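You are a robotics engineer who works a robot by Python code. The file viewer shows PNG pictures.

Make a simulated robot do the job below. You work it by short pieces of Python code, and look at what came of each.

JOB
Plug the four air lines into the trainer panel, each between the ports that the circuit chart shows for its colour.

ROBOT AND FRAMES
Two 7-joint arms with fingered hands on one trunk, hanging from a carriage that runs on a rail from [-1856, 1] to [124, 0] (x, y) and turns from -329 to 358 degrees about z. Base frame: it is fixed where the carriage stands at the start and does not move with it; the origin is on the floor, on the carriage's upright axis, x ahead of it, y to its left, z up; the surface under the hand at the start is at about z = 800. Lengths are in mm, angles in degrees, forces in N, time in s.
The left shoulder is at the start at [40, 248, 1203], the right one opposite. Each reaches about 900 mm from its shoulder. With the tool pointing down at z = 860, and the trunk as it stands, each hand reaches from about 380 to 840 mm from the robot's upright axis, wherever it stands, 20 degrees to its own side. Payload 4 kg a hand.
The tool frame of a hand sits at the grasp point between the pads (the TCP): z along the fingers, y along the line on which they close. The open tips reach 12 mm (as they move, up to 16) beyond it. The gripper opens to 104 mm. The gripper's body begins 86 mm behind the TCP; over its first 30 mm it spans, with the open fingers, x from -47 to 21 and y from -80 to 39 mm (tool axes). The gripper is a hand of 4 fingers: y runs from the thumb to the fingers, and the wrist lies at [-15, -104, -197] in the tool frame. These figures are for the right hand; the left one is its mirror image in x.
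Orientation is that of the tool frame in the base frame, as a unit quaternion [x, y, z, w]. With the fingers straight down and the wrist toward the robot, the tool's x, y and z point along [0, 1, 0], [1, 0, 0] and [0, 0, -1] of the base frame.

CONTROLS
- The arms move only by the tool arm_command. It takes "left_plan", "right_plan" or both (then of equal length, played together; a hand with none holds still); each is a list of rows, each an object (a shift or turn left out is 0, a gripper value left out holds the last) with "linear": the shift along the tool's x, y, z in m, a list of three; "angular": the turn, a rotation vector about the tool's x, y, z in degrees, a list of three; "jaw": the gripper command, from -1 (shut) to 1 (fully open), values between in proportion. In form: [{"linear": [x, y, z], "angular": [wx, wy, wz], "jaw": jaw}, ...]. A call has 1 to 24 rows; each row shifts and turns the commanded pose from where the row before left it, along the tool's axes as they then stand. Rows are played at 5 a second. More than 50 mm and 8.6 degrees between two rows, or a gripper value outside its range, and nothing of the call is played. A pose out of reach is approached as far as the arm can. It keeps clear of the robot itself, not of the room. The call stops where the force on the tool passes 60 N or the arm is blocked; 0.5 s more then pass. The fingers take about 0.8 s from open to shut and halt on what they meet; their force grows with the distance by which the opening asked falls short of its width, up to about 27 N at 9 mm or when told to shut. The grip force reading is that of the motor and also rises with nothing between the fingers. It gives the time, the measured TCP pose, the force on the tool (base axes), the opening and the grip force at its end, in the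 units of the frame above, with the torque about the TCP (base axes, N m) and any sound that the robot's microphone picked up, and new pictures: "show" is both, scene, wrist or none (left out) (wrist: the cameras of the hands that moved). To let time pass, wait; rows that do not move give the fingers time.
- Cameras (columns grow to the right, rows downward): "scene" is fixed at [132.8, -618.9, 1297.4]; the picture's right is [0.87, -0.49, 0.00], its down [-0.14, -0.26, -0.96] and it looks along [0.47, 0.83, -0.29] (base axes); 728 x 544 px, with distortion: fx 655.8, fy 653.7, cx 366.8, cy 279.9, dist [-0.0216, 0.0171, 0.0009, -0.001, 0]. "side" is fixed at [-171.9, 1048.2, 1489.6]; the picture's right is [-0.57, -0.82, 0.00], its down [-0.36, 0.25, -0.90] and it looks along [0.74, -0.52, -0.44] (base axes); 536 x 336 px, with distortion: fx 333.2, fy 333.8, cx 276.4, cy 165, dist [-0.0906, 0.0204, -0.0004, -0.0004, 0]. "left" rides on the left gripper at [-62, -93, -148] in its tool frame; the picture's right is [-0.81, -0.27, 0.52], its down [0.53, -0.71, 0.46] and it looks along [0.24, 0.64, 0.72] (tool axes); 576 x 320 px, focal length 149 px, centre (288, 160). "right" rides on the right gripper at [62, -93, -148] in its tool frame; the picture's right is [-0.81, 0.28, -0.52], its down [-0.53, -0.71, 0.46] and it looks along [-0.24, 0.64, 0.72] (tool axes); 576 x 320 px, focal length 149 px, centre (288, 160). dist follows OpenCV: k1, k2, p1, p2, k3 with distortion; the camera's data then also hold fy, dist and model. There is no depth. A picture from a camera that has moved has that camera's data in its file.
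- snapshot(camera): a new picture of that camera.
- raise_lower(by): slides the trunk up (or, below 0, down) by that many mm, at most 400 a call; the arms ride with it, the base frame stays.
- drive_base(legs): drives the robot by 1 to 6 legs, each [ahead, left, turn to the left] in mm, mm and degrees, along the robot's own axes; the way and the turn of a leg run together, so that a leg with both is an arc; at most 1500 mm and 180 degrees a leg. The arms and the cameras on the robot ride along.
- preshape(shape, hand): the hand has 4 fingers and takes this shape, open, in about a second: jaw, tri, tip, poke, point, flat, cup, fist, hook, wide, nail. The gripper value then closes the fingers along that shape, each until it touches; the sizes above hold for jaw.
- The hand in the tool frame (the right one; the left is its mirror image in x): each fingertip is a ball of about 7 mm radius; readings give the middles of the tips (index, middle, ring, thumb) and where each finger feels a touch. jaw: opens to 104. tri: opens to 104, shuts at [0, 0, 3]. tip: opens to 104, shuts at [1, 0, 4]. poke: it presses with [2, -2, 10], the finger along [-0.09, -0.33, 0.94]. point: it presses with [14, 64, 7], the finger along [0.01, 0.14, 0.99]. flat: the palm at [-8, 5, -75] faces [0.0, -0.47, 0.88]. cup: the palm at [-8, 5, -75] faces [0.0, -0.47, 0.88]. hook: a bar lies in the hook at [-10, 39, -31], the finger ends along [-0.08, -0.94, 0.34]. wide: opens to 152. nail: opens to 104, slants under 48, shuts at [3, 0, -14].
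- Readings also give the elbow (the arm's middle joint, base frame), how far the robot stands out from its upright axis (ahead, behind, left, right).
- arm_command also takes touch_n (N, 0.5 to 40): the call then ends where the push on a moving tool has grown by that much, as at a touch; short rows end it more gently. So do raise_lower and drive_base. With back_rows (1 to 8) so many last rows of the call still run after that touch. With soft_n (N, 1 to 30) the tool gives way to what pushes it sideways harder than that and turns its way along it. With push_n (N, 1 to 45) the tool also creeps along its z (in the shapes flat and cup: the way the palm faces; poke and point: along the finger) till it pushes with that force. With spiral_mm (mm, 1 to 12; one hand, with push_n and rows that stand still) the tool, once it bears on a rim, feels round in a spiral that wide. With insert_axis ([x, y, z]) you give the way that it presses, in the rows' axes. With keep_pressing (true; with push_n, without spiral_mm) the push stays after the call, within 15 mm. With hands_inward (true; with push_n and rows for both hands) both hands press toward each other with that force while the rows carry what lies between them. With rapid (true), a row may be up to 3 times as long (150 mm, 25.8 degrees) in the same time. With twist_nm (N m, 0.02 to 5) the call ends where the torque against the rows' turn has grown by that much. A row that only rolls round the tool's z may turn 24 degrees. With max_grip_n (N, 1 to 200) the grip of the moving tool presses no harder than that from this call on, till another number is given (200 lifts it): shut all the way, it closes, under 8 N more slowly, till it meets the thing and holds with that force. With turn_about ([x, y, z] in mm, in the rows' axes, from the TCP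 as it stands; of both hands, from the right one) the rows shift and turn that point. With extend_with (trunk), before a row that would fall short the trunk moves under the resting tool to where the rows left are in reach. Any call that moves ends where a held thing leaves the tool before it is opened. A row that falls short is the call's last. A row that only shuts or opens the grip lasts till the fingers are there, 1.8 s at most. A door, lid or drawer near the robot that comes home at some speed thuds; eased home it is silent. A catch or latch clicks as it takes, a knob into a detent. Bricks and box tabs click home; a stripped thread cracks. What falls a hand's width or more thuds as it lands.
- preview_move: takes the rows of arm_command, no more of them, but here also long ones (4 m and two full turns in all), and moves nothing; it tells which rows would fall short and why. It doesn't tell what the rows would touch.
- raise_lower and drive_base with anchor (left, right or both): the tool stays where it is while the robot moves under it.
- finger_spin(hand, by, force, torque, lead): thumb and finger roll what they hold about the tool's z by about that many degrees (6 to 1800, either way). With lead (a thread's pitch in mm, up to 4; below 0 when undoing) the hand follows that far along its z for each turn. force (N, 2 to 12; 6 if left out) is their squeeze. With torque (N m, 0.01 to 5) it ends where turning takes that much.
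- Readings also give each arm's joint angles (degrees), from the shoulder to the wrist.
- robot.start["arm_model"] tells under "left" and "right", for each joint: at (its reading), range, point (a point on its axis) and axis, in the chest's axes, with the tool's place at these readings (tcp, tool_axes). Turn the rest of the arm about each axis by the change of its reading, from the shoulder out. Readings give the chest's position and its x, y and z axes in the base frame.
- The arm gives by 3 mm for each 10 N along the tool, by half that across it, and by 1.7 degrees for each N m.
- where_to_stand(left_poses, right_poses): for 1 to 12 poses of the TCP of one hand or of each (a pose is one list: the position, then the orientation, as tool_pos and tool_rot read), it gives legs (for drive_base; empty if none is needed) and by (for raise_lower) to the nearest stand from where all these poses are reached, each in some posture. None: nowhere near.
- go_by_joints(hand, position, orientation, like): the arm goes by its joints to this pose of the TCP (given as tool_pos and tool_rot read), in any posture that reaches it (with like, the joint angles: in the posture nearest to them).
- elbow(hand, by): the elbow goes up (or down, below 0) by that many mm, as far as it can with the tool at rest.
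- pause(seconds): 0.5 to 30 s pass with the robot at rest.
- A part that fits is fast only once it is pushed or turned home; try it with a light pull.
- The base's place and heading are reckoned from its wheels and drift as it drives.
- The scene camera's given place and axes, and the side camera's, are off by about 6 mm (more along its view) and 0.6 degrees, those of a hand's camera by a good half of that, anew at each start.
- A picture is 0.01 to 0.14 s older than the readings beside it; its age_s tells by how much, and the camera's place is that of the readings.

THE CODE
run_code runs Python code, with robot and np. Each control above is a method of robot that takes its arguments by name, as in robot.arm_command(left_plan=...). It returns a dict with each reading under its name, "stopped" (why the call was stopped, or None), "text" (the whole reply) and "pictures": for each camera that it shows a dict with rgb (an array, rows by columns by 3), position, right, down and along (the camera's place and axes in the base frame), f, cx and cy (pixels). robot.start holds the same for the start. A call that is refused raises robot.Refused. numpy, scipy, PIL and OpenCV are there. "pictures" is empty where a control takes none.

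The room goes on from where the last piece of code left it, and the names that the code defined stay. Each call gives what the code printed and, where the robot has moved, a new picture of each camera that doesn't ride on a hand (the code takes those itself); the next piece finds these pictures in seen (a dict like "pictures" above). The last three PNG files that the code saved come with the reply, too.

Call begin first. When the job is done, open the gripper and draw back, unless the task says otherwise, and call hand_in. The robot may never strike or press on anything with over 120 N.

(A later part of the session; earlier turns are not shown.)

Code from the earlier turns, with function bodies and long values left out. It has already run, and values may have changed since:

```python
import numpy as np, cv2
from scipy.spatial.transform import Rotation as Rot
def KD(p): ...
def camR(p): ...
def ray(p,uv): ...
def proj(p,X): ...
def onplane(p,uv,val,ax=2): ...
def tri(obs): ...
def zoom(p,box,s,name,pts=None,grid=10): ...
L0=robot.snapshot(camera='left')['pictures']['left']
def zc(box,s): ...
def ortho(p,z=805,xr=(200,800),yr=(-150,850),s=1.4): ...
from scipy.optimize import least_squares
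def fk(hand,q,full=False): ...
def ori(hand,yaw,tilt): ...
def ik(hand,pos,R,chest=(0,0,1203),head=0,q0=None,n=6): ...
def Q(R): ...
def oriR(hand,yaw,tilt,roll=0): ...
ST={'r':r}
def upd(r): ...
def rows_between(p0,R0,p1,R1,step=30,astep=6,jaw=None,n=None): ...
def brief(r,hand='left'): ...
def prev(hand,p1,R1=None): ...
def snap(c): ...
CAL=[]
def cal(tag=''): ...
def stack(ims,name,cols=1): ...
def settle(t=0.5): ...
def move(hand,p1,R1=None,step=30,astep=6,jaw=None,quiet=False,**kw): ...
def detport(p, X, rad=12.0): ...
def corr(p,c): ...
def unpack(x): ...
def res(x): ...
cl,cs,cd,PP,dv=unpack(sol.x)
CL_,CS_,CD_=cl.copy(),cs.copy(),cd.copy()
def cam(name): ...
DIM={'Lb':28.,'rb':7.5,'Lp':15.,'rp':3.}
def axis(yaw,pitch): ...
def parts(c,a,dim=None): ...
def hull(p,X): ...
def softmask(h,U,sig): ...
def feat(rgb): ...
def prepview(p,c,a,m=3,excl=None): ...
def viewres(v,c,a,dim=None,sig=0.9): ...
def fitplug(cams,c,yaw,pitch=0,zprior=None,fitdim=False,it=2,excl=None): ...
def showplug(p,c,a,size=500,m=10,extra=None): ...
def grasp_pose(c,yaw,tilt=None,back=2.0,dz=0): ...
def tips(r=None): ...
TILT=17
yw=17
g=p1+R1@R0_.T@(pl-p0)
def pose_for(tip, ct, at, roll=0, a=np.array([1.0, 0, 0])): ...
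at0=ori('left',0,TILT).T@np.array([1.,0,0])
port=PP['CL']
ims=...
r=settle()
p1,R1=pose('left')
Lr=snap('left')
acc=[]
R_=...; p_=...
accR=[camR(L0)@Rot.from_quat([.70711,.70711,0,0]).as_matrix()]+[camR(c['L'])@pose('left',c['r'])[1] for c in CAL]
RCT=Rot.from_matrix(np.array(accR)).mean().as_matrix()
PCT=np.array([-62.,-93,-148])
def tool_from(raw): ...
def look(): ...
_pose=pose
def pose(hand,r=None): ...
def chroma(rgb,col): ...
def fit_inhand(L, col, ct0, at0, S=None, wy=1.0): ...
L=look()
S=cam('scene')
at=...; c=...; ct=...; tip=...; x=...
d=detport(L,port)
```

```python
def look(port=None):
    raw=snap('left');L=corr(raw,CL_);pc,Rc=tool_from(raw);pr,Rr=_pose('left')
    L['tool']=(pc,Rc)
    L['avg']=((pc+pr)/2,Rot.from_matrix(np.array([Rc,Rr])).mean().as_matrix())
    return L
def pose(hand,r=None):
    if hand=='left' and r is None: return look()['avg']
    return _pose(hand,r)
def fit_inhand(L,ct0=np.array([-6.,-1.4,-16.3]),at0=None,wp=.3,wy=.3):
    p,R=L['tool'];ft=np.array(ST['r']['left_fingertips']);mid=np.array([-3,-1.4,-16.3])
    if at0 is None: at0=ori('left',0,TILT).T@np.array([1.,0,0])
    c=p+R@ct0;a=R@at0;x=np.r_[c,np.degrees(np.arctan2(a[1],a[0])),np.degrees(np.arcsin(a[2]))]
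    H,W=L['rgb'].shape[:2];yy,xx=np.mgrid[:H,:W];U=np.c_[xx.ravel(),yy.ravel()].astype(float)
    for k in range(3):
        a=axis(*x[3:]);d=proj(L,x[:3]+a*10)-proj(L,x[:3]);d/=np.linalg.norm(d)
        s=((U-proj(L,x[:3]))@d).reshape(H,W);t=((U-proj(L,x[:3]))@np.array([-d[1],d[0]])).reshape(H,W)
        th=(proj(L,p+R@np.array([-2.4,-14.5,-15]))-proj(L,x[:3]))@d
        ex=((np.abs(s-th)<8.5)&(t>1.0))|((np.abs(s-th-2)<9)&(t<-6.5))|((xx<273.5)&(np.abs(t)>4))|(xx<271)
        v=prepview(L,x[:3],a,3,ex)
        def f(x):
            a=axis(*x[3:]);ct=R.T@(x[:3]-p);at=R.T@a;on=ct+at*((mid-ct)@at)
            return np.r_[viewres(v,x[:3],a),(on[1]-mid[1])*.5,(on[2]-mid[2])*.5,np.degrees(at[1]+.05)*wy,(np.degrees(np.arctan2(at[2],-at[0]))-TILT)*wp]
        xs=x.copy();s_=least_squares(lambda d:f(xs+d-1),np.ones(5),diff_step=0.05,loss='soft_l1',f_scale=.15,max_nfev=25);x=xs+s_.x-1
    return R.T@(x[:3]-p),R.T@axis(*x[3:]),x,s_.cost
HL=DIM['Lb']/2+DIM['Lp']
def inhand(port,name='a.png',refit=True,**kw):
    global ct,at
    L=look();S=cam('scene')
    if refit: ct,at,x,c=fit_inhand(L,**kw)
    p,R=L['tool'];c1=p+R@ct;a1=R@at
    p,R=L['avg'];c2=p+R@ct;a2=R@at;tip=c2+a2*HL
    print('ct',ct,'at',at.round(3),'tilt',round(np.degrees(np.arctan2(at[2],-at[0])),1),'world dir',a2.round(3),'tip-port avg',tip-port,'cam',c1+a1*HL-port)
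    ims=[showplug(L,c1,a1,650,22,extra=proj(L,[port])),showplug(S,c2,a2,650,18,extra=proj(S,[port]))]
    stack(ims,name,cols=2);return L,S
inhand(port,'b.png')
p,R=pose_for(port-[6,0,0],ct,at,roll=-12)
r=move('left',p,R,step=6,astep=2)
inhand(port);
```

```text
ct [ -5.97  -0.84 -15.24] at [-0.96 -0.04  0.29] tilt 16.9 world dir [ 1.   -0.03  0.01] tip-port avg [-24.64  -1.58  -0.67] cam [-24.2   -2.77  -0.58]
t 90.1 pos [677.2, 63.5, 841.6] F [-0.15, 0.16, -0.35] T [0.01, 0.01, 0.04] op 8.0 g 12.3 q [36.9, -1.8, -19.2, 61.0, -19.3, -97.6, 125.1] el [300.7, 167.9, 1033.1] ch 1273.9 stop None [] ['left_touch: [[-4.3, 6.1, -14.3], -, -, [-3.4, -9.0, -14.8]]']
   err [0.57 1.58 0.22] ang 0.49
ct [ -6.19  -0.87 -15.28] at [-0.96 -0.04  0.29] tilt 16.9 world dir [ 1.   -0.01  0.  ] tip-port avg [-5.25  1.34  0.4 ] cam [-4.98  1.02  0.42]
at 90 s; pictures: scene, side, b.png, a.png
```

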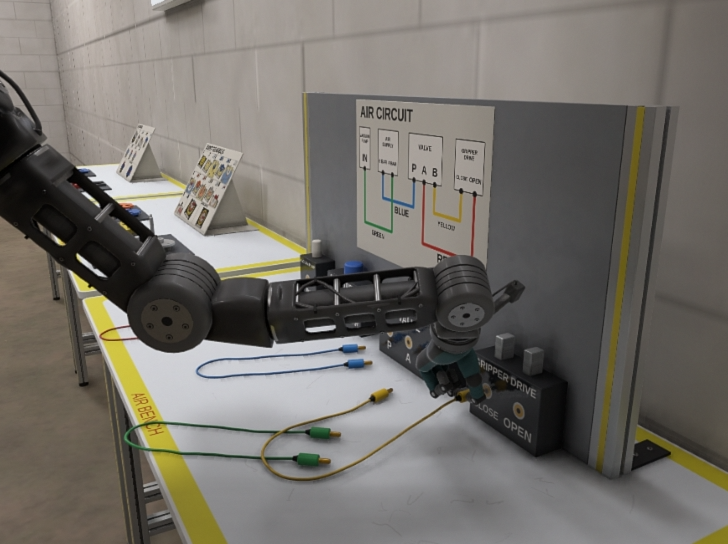

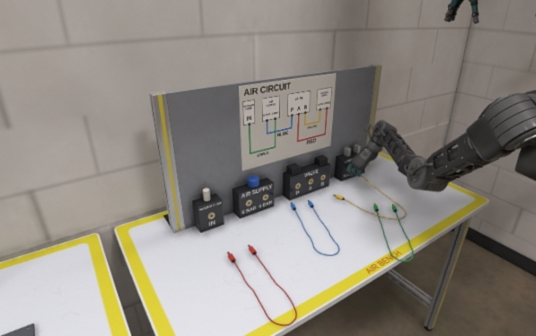

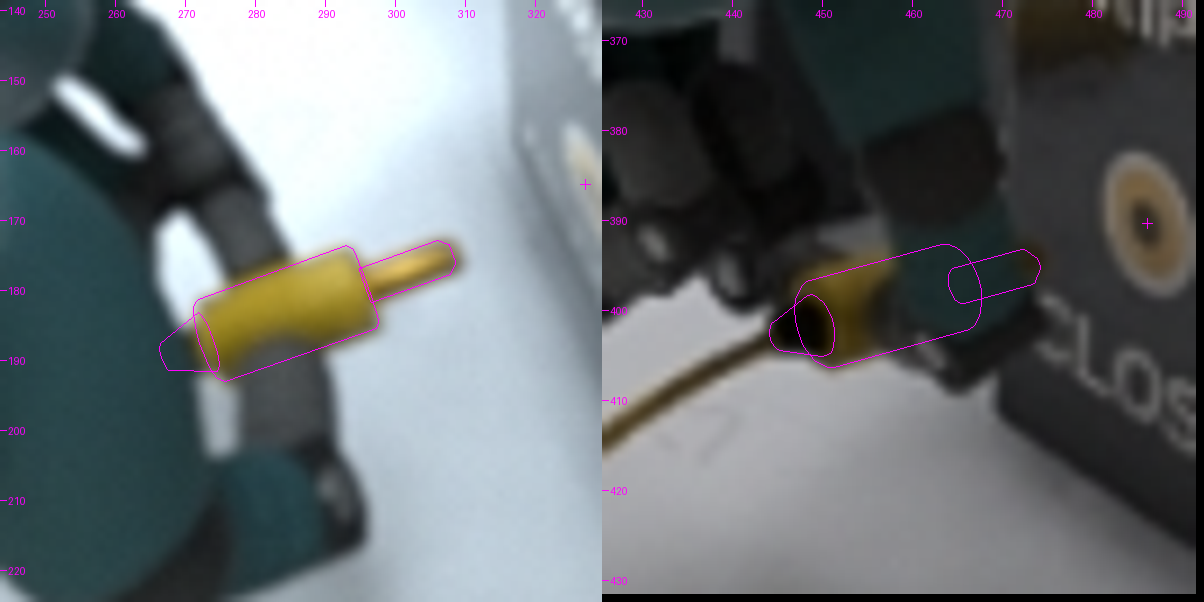

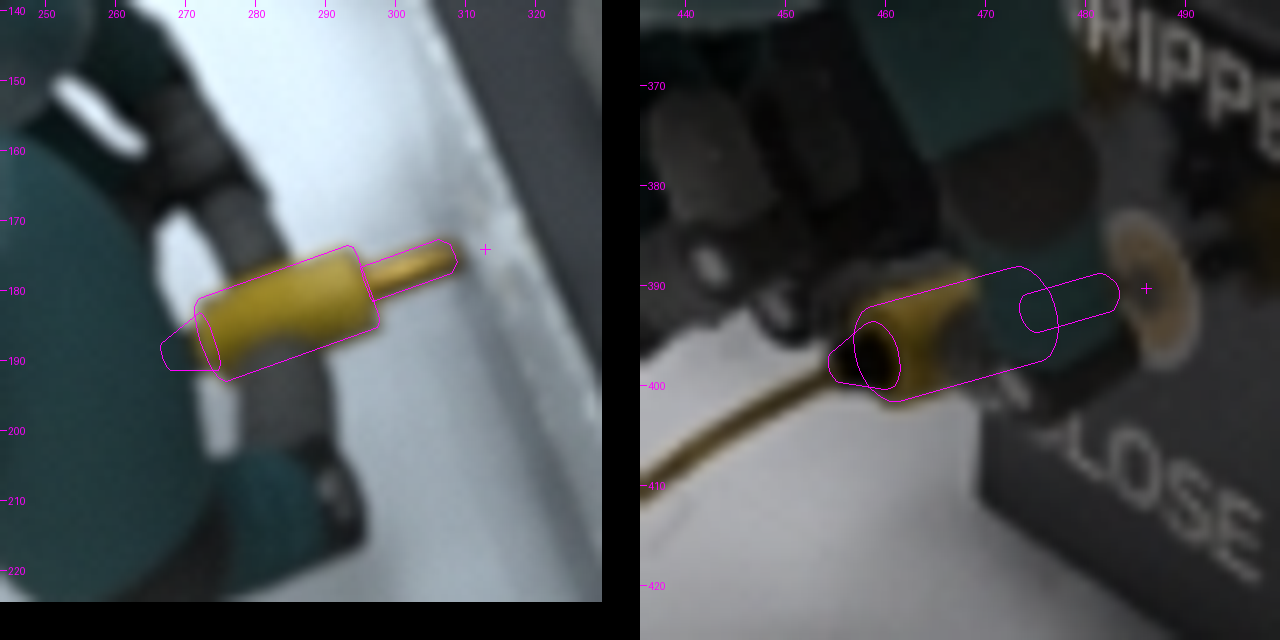

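```python
def shift(d,step=2,quiet=False,**kw):
    p,R=pose('left');d=np.array(d,float);n=int(max(1,np.ceil(np.linalg.norm(d)/step)))
    rows=[{'linear':[float(v) for v in R.T@d/n/1000]} for i in range(n)]
    r=upd(robot.arm_command(left_plan=rows,**kw))
    if not quiet: brief(r)
    return r
shift([0,-1.1,-0.7]);settle()
r=shift([14,0,0],step=1,touch_n=4)
r=settle();brief(r)
inhand(port);
```

```text
t 90.8 pos [677.1, 62.1, 840.6] F [-0.8, 0.1, -0.3] T [-0.02, 0.02, -0.03] op 8.0 g 12.2 q [37.0, -2.0, -19.2, 60.4, -19.4, -97.4, 125.3] el [298.0, 166.3, 1032.8] ch 1273.9 stop None [] ['left_touch: [[-3.4, 6.0, -14.6], -, -, [-2.7, -8.6, -14.8]]']
t 94.6 pos [687.2, 63.2, 838.2] F [-1.9, 1.4, -1.3] T [-0.02, -0.06, 0.0] op 8.0 g 27.4 q [39.9, -0.5, -22.4, 56.6, -15.4, -96.2, 127.3] el [311.7, 172.0, 1046.5] ch 1276.3 stop stopped in row 14 (left hand): the force on the tool changed by as much as was asked; the commanded pose now lies on the row's line, as far along as the tool got ["stopped in row 14 (left hand): the force on the tool changed by as much as was asked; the commanded pose now lies on the row's line, as far along as the tool got"] ['left_touch: [[-4.5, 6.5, -13.6], -, -, [-3.2, -8.1, -15.2]]']
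t 95.1 pos [687.2, 63.2, 838.2] F [-2.42, 0.97, -0.9] T [-0.03, -0.05, 0.0] op 8.0 g 27.2 q [39.9, -0.5, -22.3, 56.5, -15.4, -96.2, 127.3] el [312.2, 171.8, 1044.9] ch 1276.3 stop None [] ['left_touch: [[-3.8, 5.7, -13.6], -, -, [-4.0, -7.7, -15.3]]']
ct [ -5.45  -0.25 -15.36] at [-0.96 -0.04  0.29] tilt 16.8 world dir [ 1.   -0.01  0.01] tip-port avg [ 3.91  1.64 -2.41] cam [ 4.13  1.31 -1.63]
at 95 s; pictures: scene, side, a.png
```

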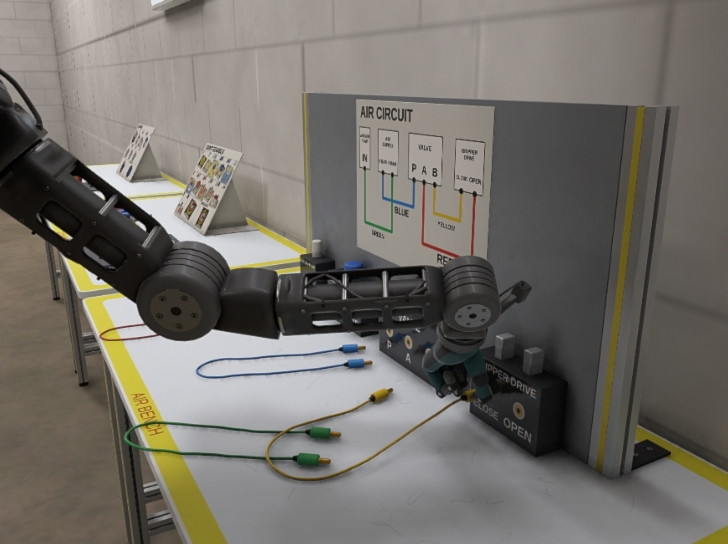

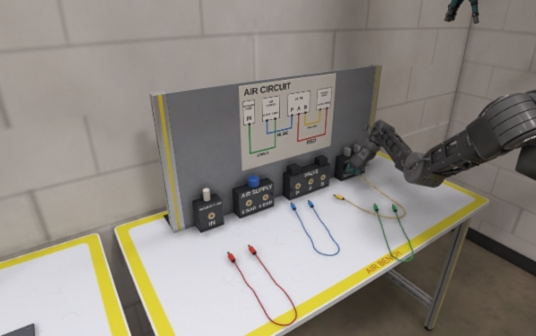

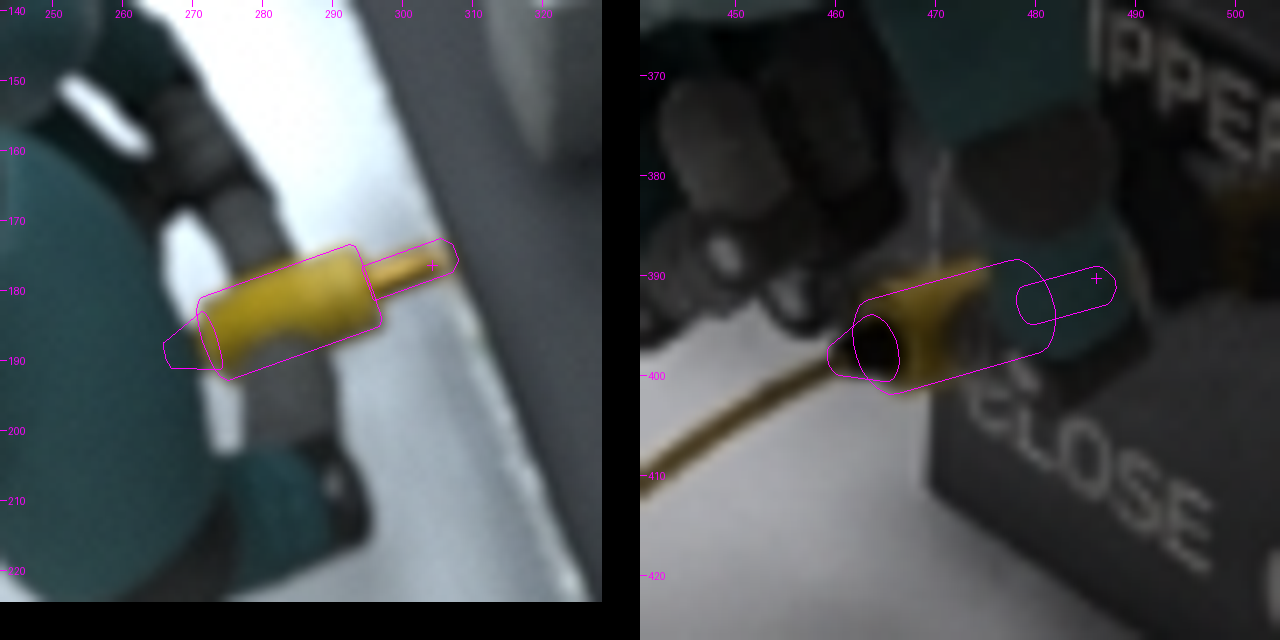

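```python
def ax_tool(): return [float(v) for v in pose('left')[1].T@[1.,0,0]]
r=upd(robot.arm_command(left_plan=[{}]*10,push_n=8,insert_axis=ax_tool(),soft_n=2));brief(r)
inhand(port);
```

```text
t 97.2 pos [689.5, 62.7, 837.9] F [-4.84, 0.53, -0.28] T [-0.02, -0.09, 0.01] op 8.0 g 26.9 q [40.8, -0.7, -22.2, 55.0, -15.4, -95.5, 127.2] el [315.8, 168.8, 1051.0] ch 1276.3 stop None [] ['left_touch: [[-3.8, 6.2, -14.2], -, -, [-2.9, -8.5, -15.5]]']
ct [ -5.04  -0.49 -15.54] at [-0.96 -0.04  0.29] tilt 16.9 world dir [ 1.   -0.01  0.  ] tip-port avg [ 6.59  1.27 -2.85] cam [ 7.58  1.43 -2.26]
at 97 s; pictures: scene, side, a.png
```

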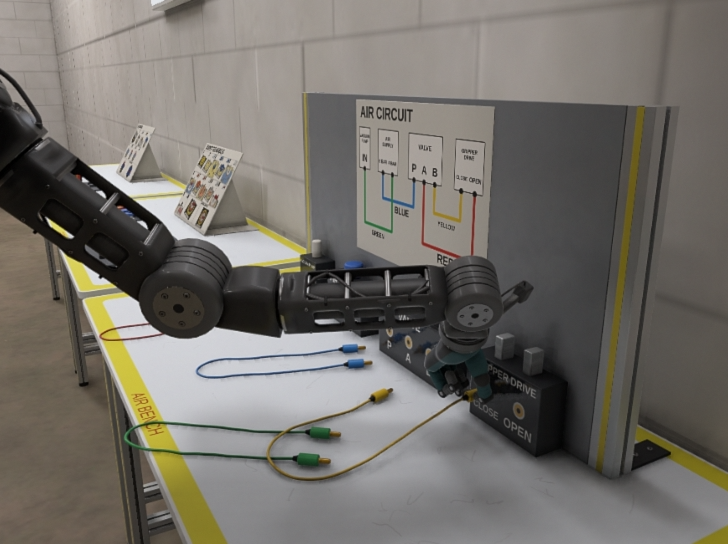

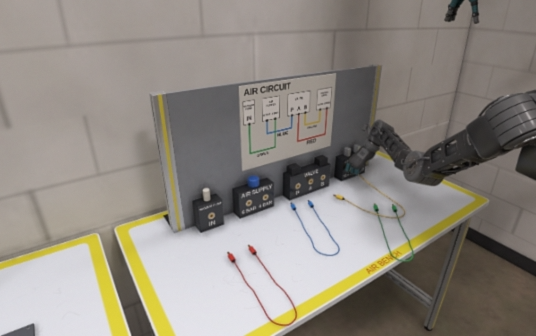

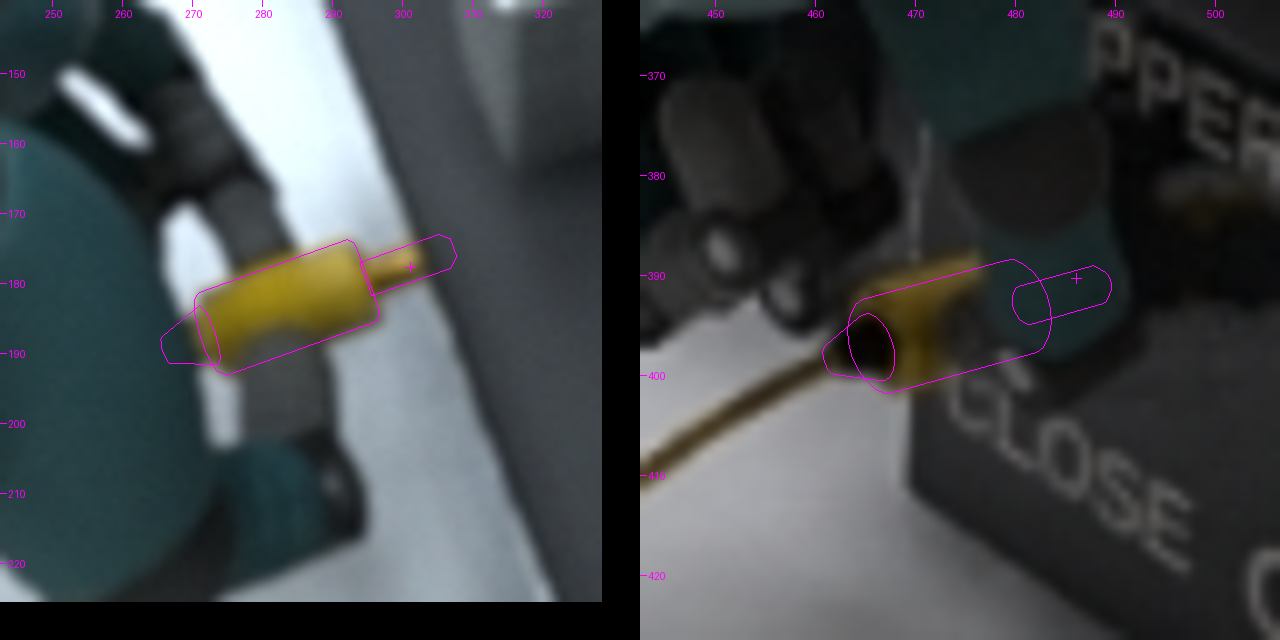

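```python
r=upd(robot.arm_command(left_plan=[{}]*12,push_n=15,insert_axis=ax_tool(),soft_n=3));brief(r)
inhand(port);
```

```text
t 99.8 pos [692.1, 63.5, 839.6] F [-12.5, 1.36, 2.34] T [-0.01, -0.2, 0.07] op 8.4 g 27.8 q [41.8, -1.0, -22.0, 53.3, -15.4, -95.0, 127.4] el [320.3, 168.6, 1054.7] ch 1275.5 stop None [] ['left_touch: [[-4.5, 7.5, -14.3], -, -, [-2.1, -8.2, -16.0]]']
ct [ -3.42  -0.45 -16.25] at [-0.96 -0.05  0.29] tilt 16.9 world dir [ 1.   -0.01 -0.  ] tip-port avg [ 6.73  1.41 -2.01] cam [ 6.93  0.92 -2.36]
at 100 s; pictures: scene, side, a.png
```

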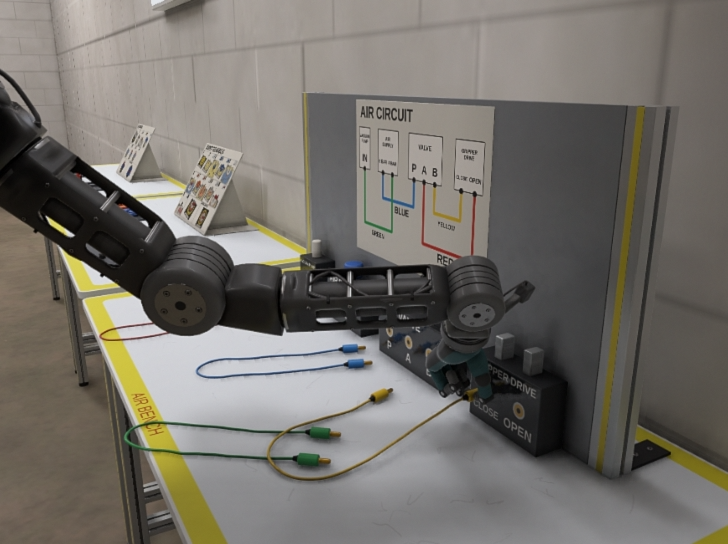

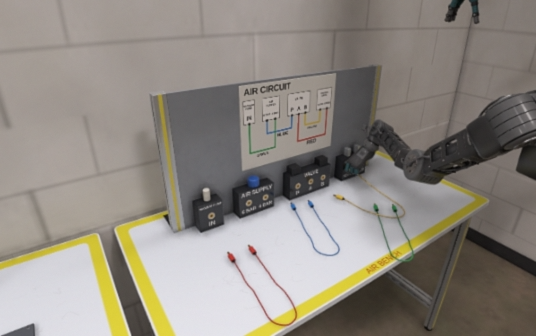

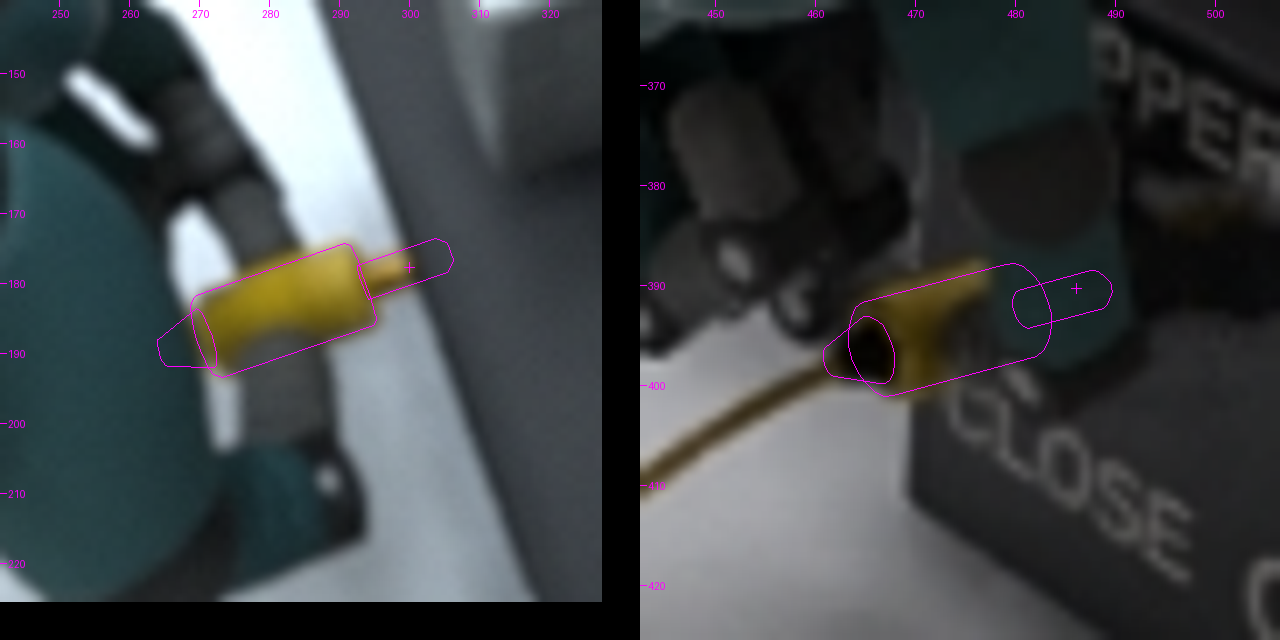

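```python
r=upd(robot.arm_command(left_plan=[{}]*8,push_n=22,insert_axis=ax_tool(),soft_n=3));brief(r);print(r['left_fingertips'])
inhand(port);
```

```text
t 101.7 pos [695.1, 63.2, 837.9] F [-18.67, 1.08, 3.39] T [-0.01, -0.28, 0.12] op 8.6 g 26.8 q [42.5, -1.2, -21.9, 52.1, -15.3, -94.6, 127.4] el [321.4, 164.9, 1057.6] ch 1275.9 stop None [] ['left_touch: [[-3.0, 7.1, -13.6], -, -, [-0.3, -8.1, -14.9]]']
[[-3.7, 9.9, -13.5], [8.1, -2.0, -58.8], [24.4, -3.5, -64.5], [0.2, -11.6, -15.6]]
ct [ -1.88  -0.46 -16.78] at [-0.95 -0.05  0.29] tilt 16.9 world dir [ 1.   -0.01 -0.  ] tip-port avg [ 7.89  1.31 -2.52] cam [ 7.89  1.   -1.71]
at 102 s; pictures: scene, side, a.png
```

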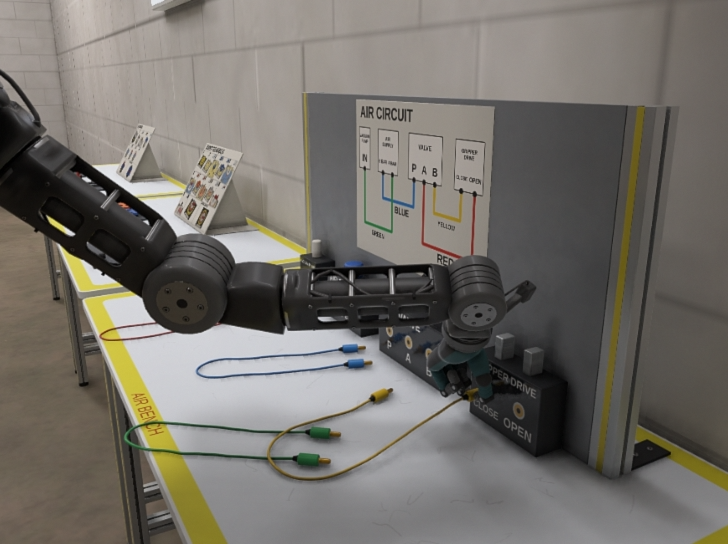

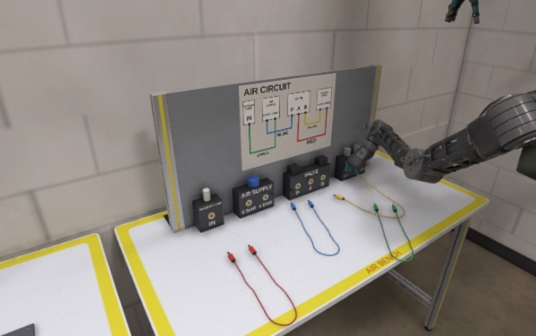

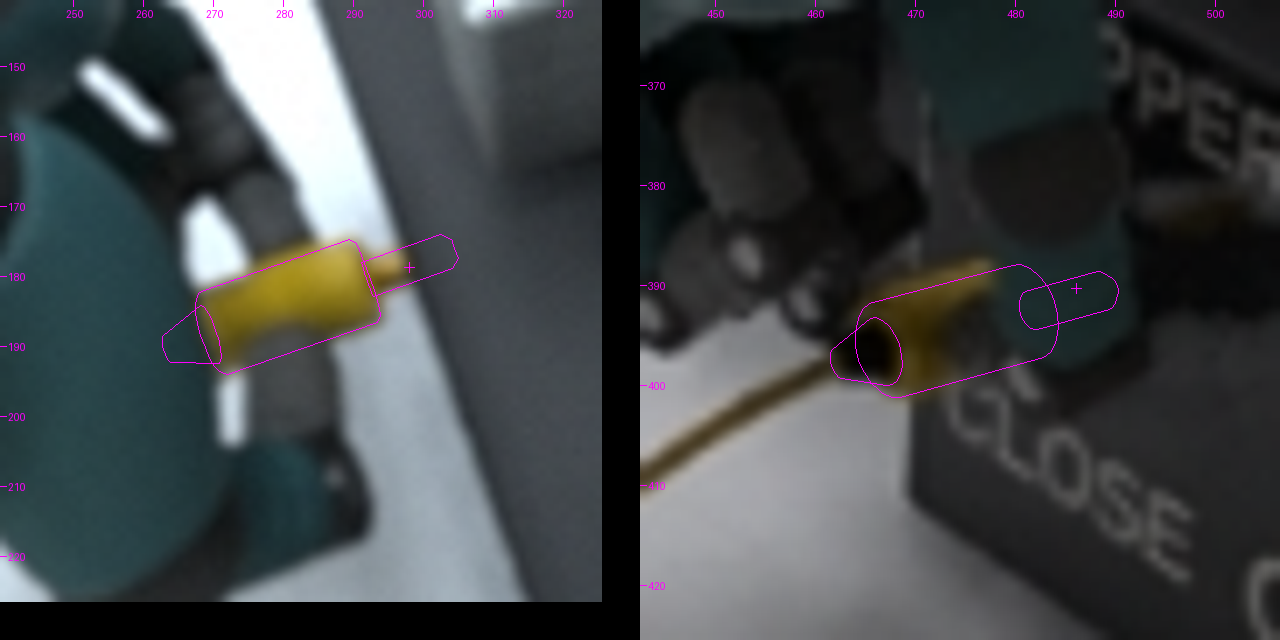

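```python
def rot_about(pt,rv,n=4,extra=3,**kw):
    p,R=pose('left');w=R.T@np.array(rv,float)/n
    rows=[{'angular':[float(v) for v in w]} for i in range(n)]+[{}]*extra
    r=upd(robot.arm_command(left_plan=rows,turn_about=[float(v) for v in R.T@(np.array(pt)-p)],**kw));brief(r);return r
r=upd(robot.arm_command(left_plan=[{}]*6,push_n=6,insert_axis=ax_tool()));brief(r)
r=rot_about(port+[3,1,-2],[0,4,2.7],n=6,push_n=8,insert_axis=ax_tool())
inhand(port);
```

```text
t 103.0 pos [693.8, 62.7, 840.0] F [-11.44, 0.55, 0.21] T [0.01, -0.11, 0.06] op 8.1 g 26.9 q [41.6, -0.9, -21.9, 53.7, -15.4, -95.2, 127.2] el [320.5, 167.3, 1052.5] ch 1276.4 stop None [] ['left_touch: [[-4.2, 7.5, -14.5], -, -, [-0.2, -8.5, -15.2]]']
t 105.0 pos [693.7, 62.8, 840.6] F [-6.55, 0.43, -0.9] T [-0.01, -0.1, -0.02] op 7.9 g 26.3 q [46.2, -2.8, -20.3, 46.0, -14.6, -96.9, 127.5] el [334.4, 156.6, 1072.8] ch 1276.4 stop None [] ['left_touch: [[-4.4, 7.6, -13.3], -, -, [-0.5, -8.3, -16.0]]']
ct [ -2.44  -1.06 -16.62] at [-0.95 -0.06  0.3 ] tilt 17.2 world dir [ 1.    0.03 -0.08] tip-port avg [ 8.57  1.37 -2.43] cam [ 9.05  1.21 -2.35]
at 105 s; pictures: scene, side, a.png
```

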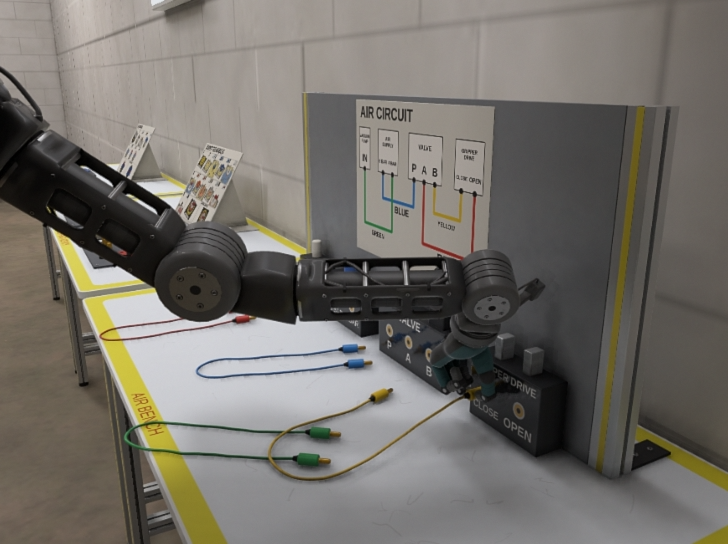

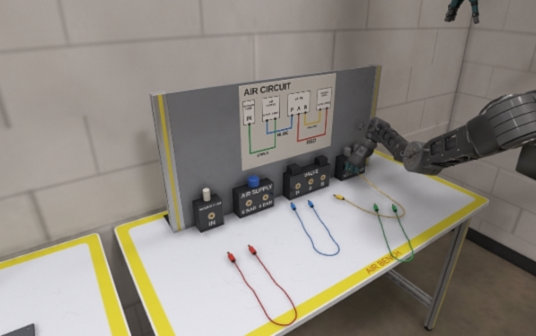

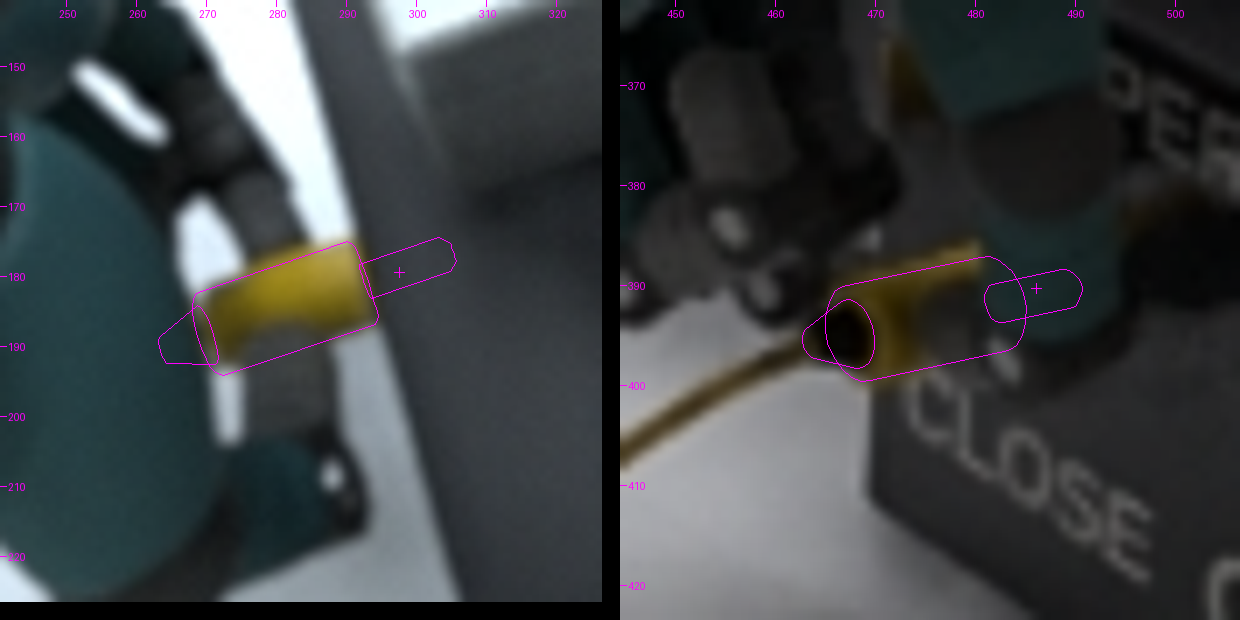

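```python
r=upd(robot.arm_command(left_plan=[{}]*12,push_n=16,insert_axis=ax_tool(),soft_n=3));brief(r);print(r['left_fingertips'])
inhand(port,ct0=ct);
```

```text
t 107.8 pos [699.5, 62.7, 841.3] F [-11.66, 0.55, -0.05] T [0.0, -0.18, 0.07] op 7.9 g 26.9 q [48.5, -3.4, -20.0, 41.8, -14.5, -95.2, 127.8] el [342.0, 149.6, 1085.6] ch 1276.9 stop None ['heard: snap'] ['left_touch: [[-2.2, 7.8, -14.6], -, -, [-1.3, -7.9, -15.9]]']
[[-3.7, 9.9, -13.5], [8.1, -2.0, -58.8], [24.4, -3.5, -64.5], [0.4, -11.8, -15.9]]
ct [  6.29  -0.21 -19.42] at [-0.95 -0.05  0.29] tilt 16.9 world dir [ 1.    0.04 -0.08] tip-port avg [ 5.19  1.58 -1.26] cam [ 5.64  1.39 -1.51]
at 108 s; pictures: scene, side, a.png
```

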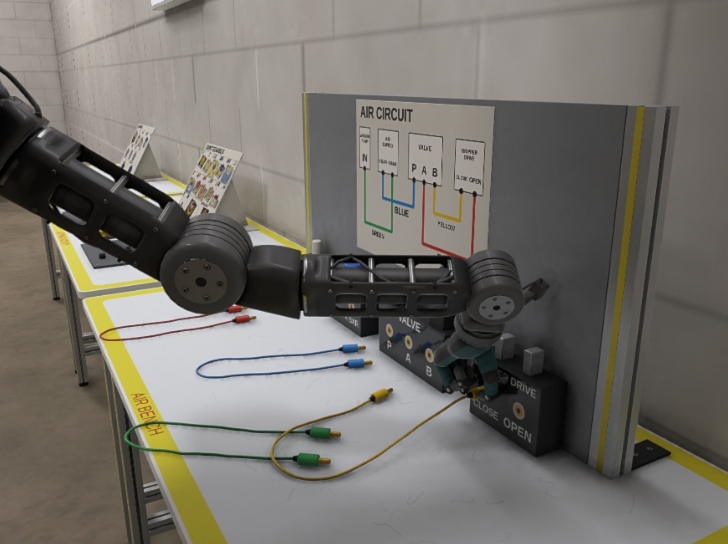

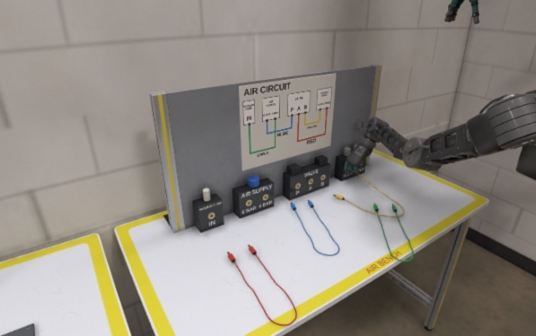

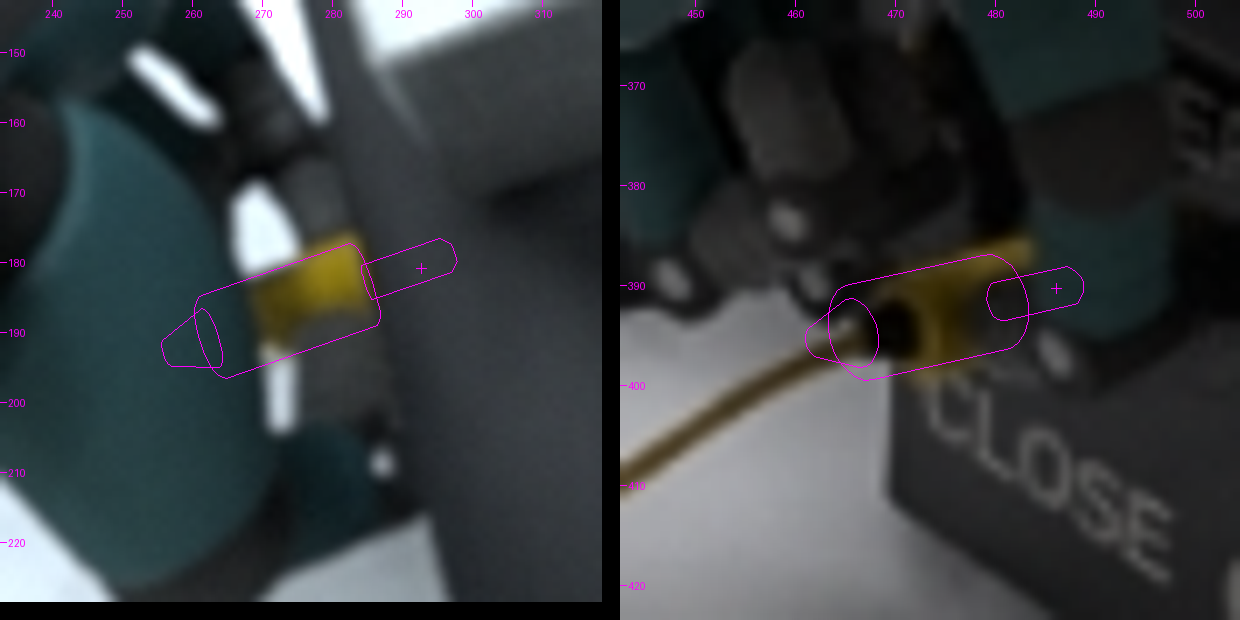

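```python
def pulltest(lim=3.5,maxn=9):
    for i in range(maxn):
        r=shift([-1.0,0,0],quiet=True);r=settle();f=r['left_mean force'];print(i,r['left_tool_pos'],f,[l for l in r['text'].split('\n') if 'heard' in l])
        if f[0]>lim: return True
    return False
print(pulltest())
S=cam('scene');zoom(S,(440,360,520,420),10,'a.png');
```

```text
0 [699.4, 62.7, 841.4] [-11.96, 0.02, 0.6] []
1 [699.3, 62.5, 841.5] [-10.54, 1.42, -0.76] []
2 [699.1, 62.5, 841.6] [-9.3, 0.66, -0.49] []
3 [699.0, 62.6, 841.6] [-7.79, 0.02, -0.64] []
4 [698.3, 63.7, 841.1] [-5.16, 0.37, -1.59] []
5 [698.2, 63.7, 841.1] [-4.0, 0.55, -1.77] []
6 [698.0, 63.7, 841.3] [-2.52, -0.37, -2.74] []
7 [698.3, 63.3, 841.9] [0.58, 0.37, -3.75] []
8 [698.0, 63.3, 842.1] [3.49, 0.31, -4.24] []
False
at 116 s; pictures: scene, side, a.png
```

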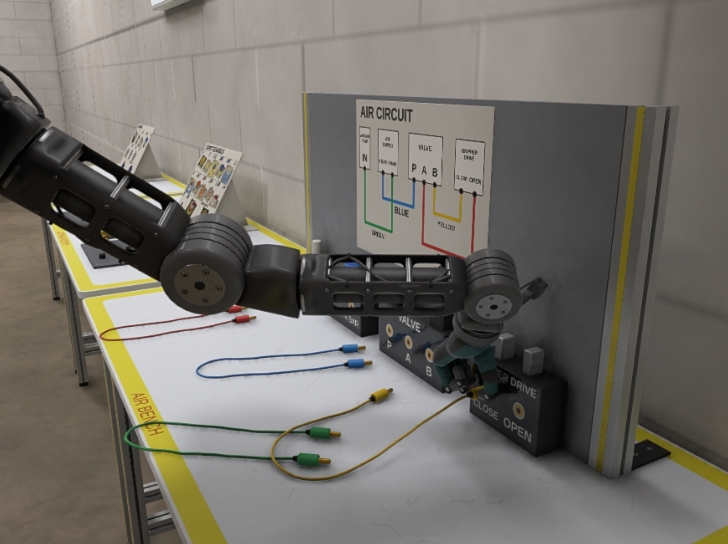

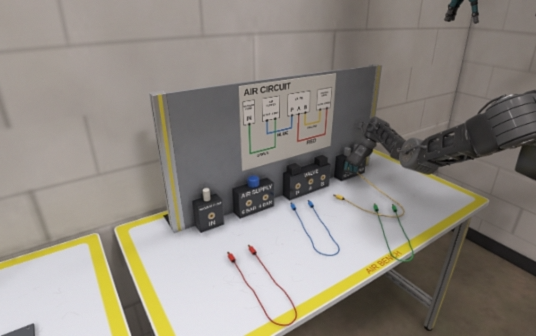

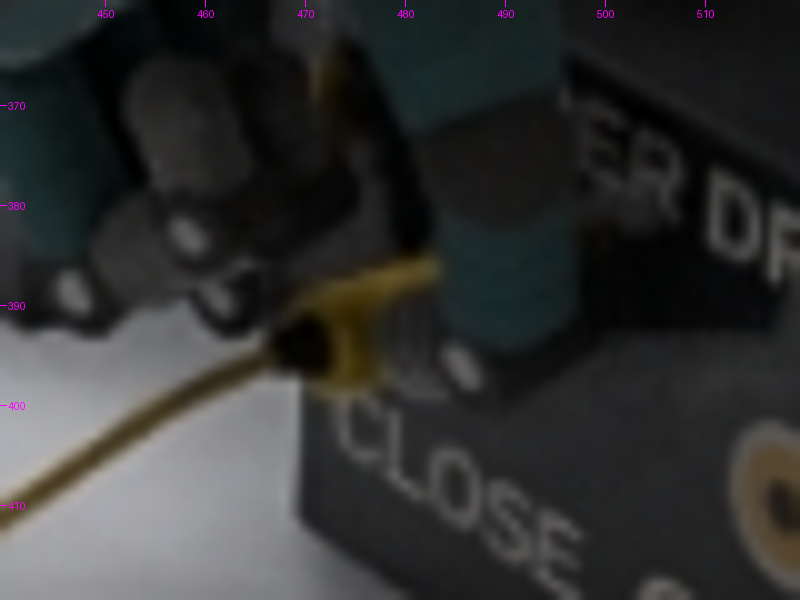

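```python
shift([1.2,0,-0.8]);
r=upd(robot.arm_command(left_plan=[{'jaw':-0.48},{},{}]));brief(r)
p,R=pose('left')
move('left',p+[-10,0,0]-R[:,2]*25,R,step=8)
move('left',(625,70,890),oriR('left',0,TILT,-12))
L=look();S=cam('scene');D=cam('side')
cin=port-[DIM['Lb']/2,0,0]
x,c=fitplug([L,S],cin,0);print(x,x[:3]-cin,c)
stack([showplug(q,cin,np.array([1.,0,0]),500,m) for q,m in ((L,14),(S,12),(D,10))],'a.png',cols=3)
```

```text
t 116.8 pos [698.4, 63.2, 841.6] F [-1.1, 0.6, -1.4] T [0.02, 0.01, 0.01] op 7.0 g 26.9 q [48.2, -1.0, -25.6, 44.0, -8.8, -96.5, 129.7] el [343.0, 159.5, 1082.8] ch 1275.6 stop None [] ['left_touch: [[-4.0, 6.9, -13.9], -, -, [-2.0, -8.1, -15.9]]']
t 118.1 pos [698.6, 61.0, 843.2] F [-0.34, 0.33, -0.26] T [-0.02, -0.01, 0.03] op 27.7 g 0.0 q [48.2, -0.9, -25.6, 44.2, -8.8, -96.5, 129.6] el [342.2, 159.0, 1081.5] ch 1275.5 stop None [] []
t 119.8 pos [683.3, 66.2, 865.1] F [-0.08, 0.01, 0.09] T [-0.01, 0.03, 0.0] op 27.2 g 0.1 q [44.1, 1.2, -25.4, 55.9, -9.0, -103.4, 128.2] el [329.6, 178.8, 1060.3] ch 1275.5 stop None [] []
   err [-0.45  0.53 -0.98] ang 0.03
t 121.4 pos [624.8, 70.8, 891.6] F [-0.2, 0.16, -0.52] T [-0.02, 0.04, 0.01] op 27.2 g 0.1 q [30.7, 6.6, -27.1, 83.6, -11.0, -110.9, 126.3] el [280.0, 217.9, 1010.4] ch 1275.5 stop None [] []
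   err [0.45 0.48 1.78] ang 0.32
[699.92  65.22 857.84  -0.17   1.51] [0.71 1.06 0.32] 2.57201296043423
at 121 s; pictures: scene, side, a.png
```

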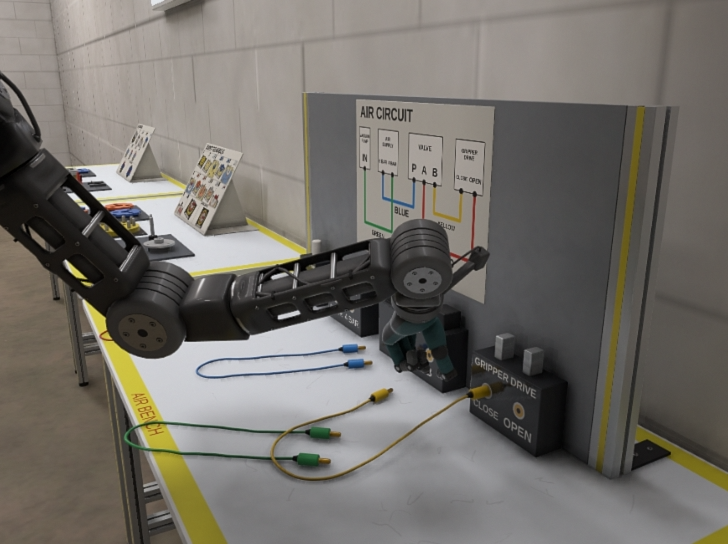

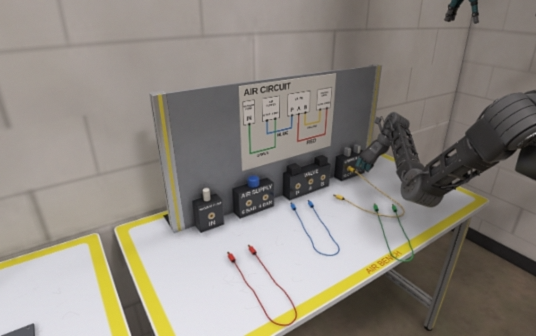

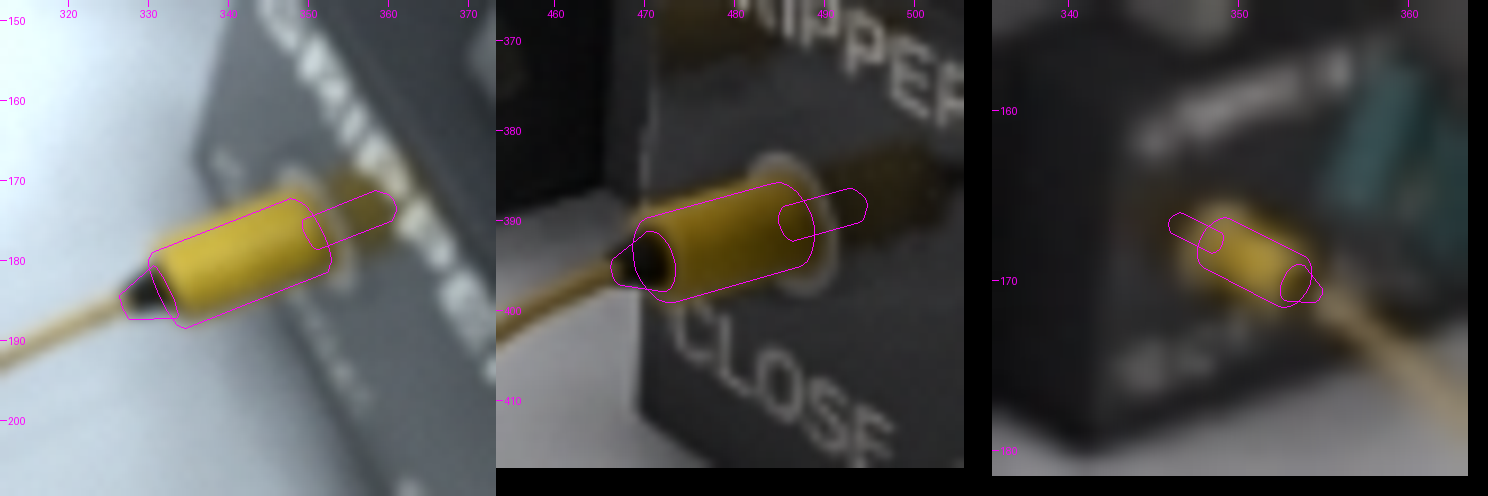

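```python
def hover(c,yaw,off=(-25,0,60),views=('L','S'),jaw=-0.48):
    p,R=grasp_pose(c,yaw);a=axis(yaw,0)
    r=move('left',p+a*off[0]+[0,0,off[2]],R,jaw=jaw)
    L=look();S=cam('scene');D=cam('side');V={'L':L,'S':S,'D':D}
    x,cost=fitplug([V[k] for k in views],np.array(c,float),yaw,zprior=810,it=3);print('plug',x,cost)
    stack([showplug(q,x[:3],axis(*x[3:5]),520,m) for q,m in ((L,30),(S,25),(D,15))],'a.png',cols=3)
    return x
S=cam('scene');x,c=fitplug([S,cam('side')],np.array([614,209,810.]),16,zprior=810);print(x)
x=hover(x[:3],x[3])
```

```text
[614.16 209.33 810.05  14.72   0.25]
t 123.4 pos [587.4, 204.0, 853.8] F [0.2, -0.4, 0.48] T [0.01, 0.01, -0.01] op 27.2 g 0.0 q [20.9, 10.8, -18.9, 86.6, -23.9, -115.4, 127.0] el [239.3, 250.8, 986.8] ch 1276.3 stop None [] []
   err [-1.89 -0.08 -2.02] ang 0.2
plug [613.73 208.47 810.31  15.96  -0.4 ] 2.2383406828725376
at 123 s; pictures: scene, side, a.png
```

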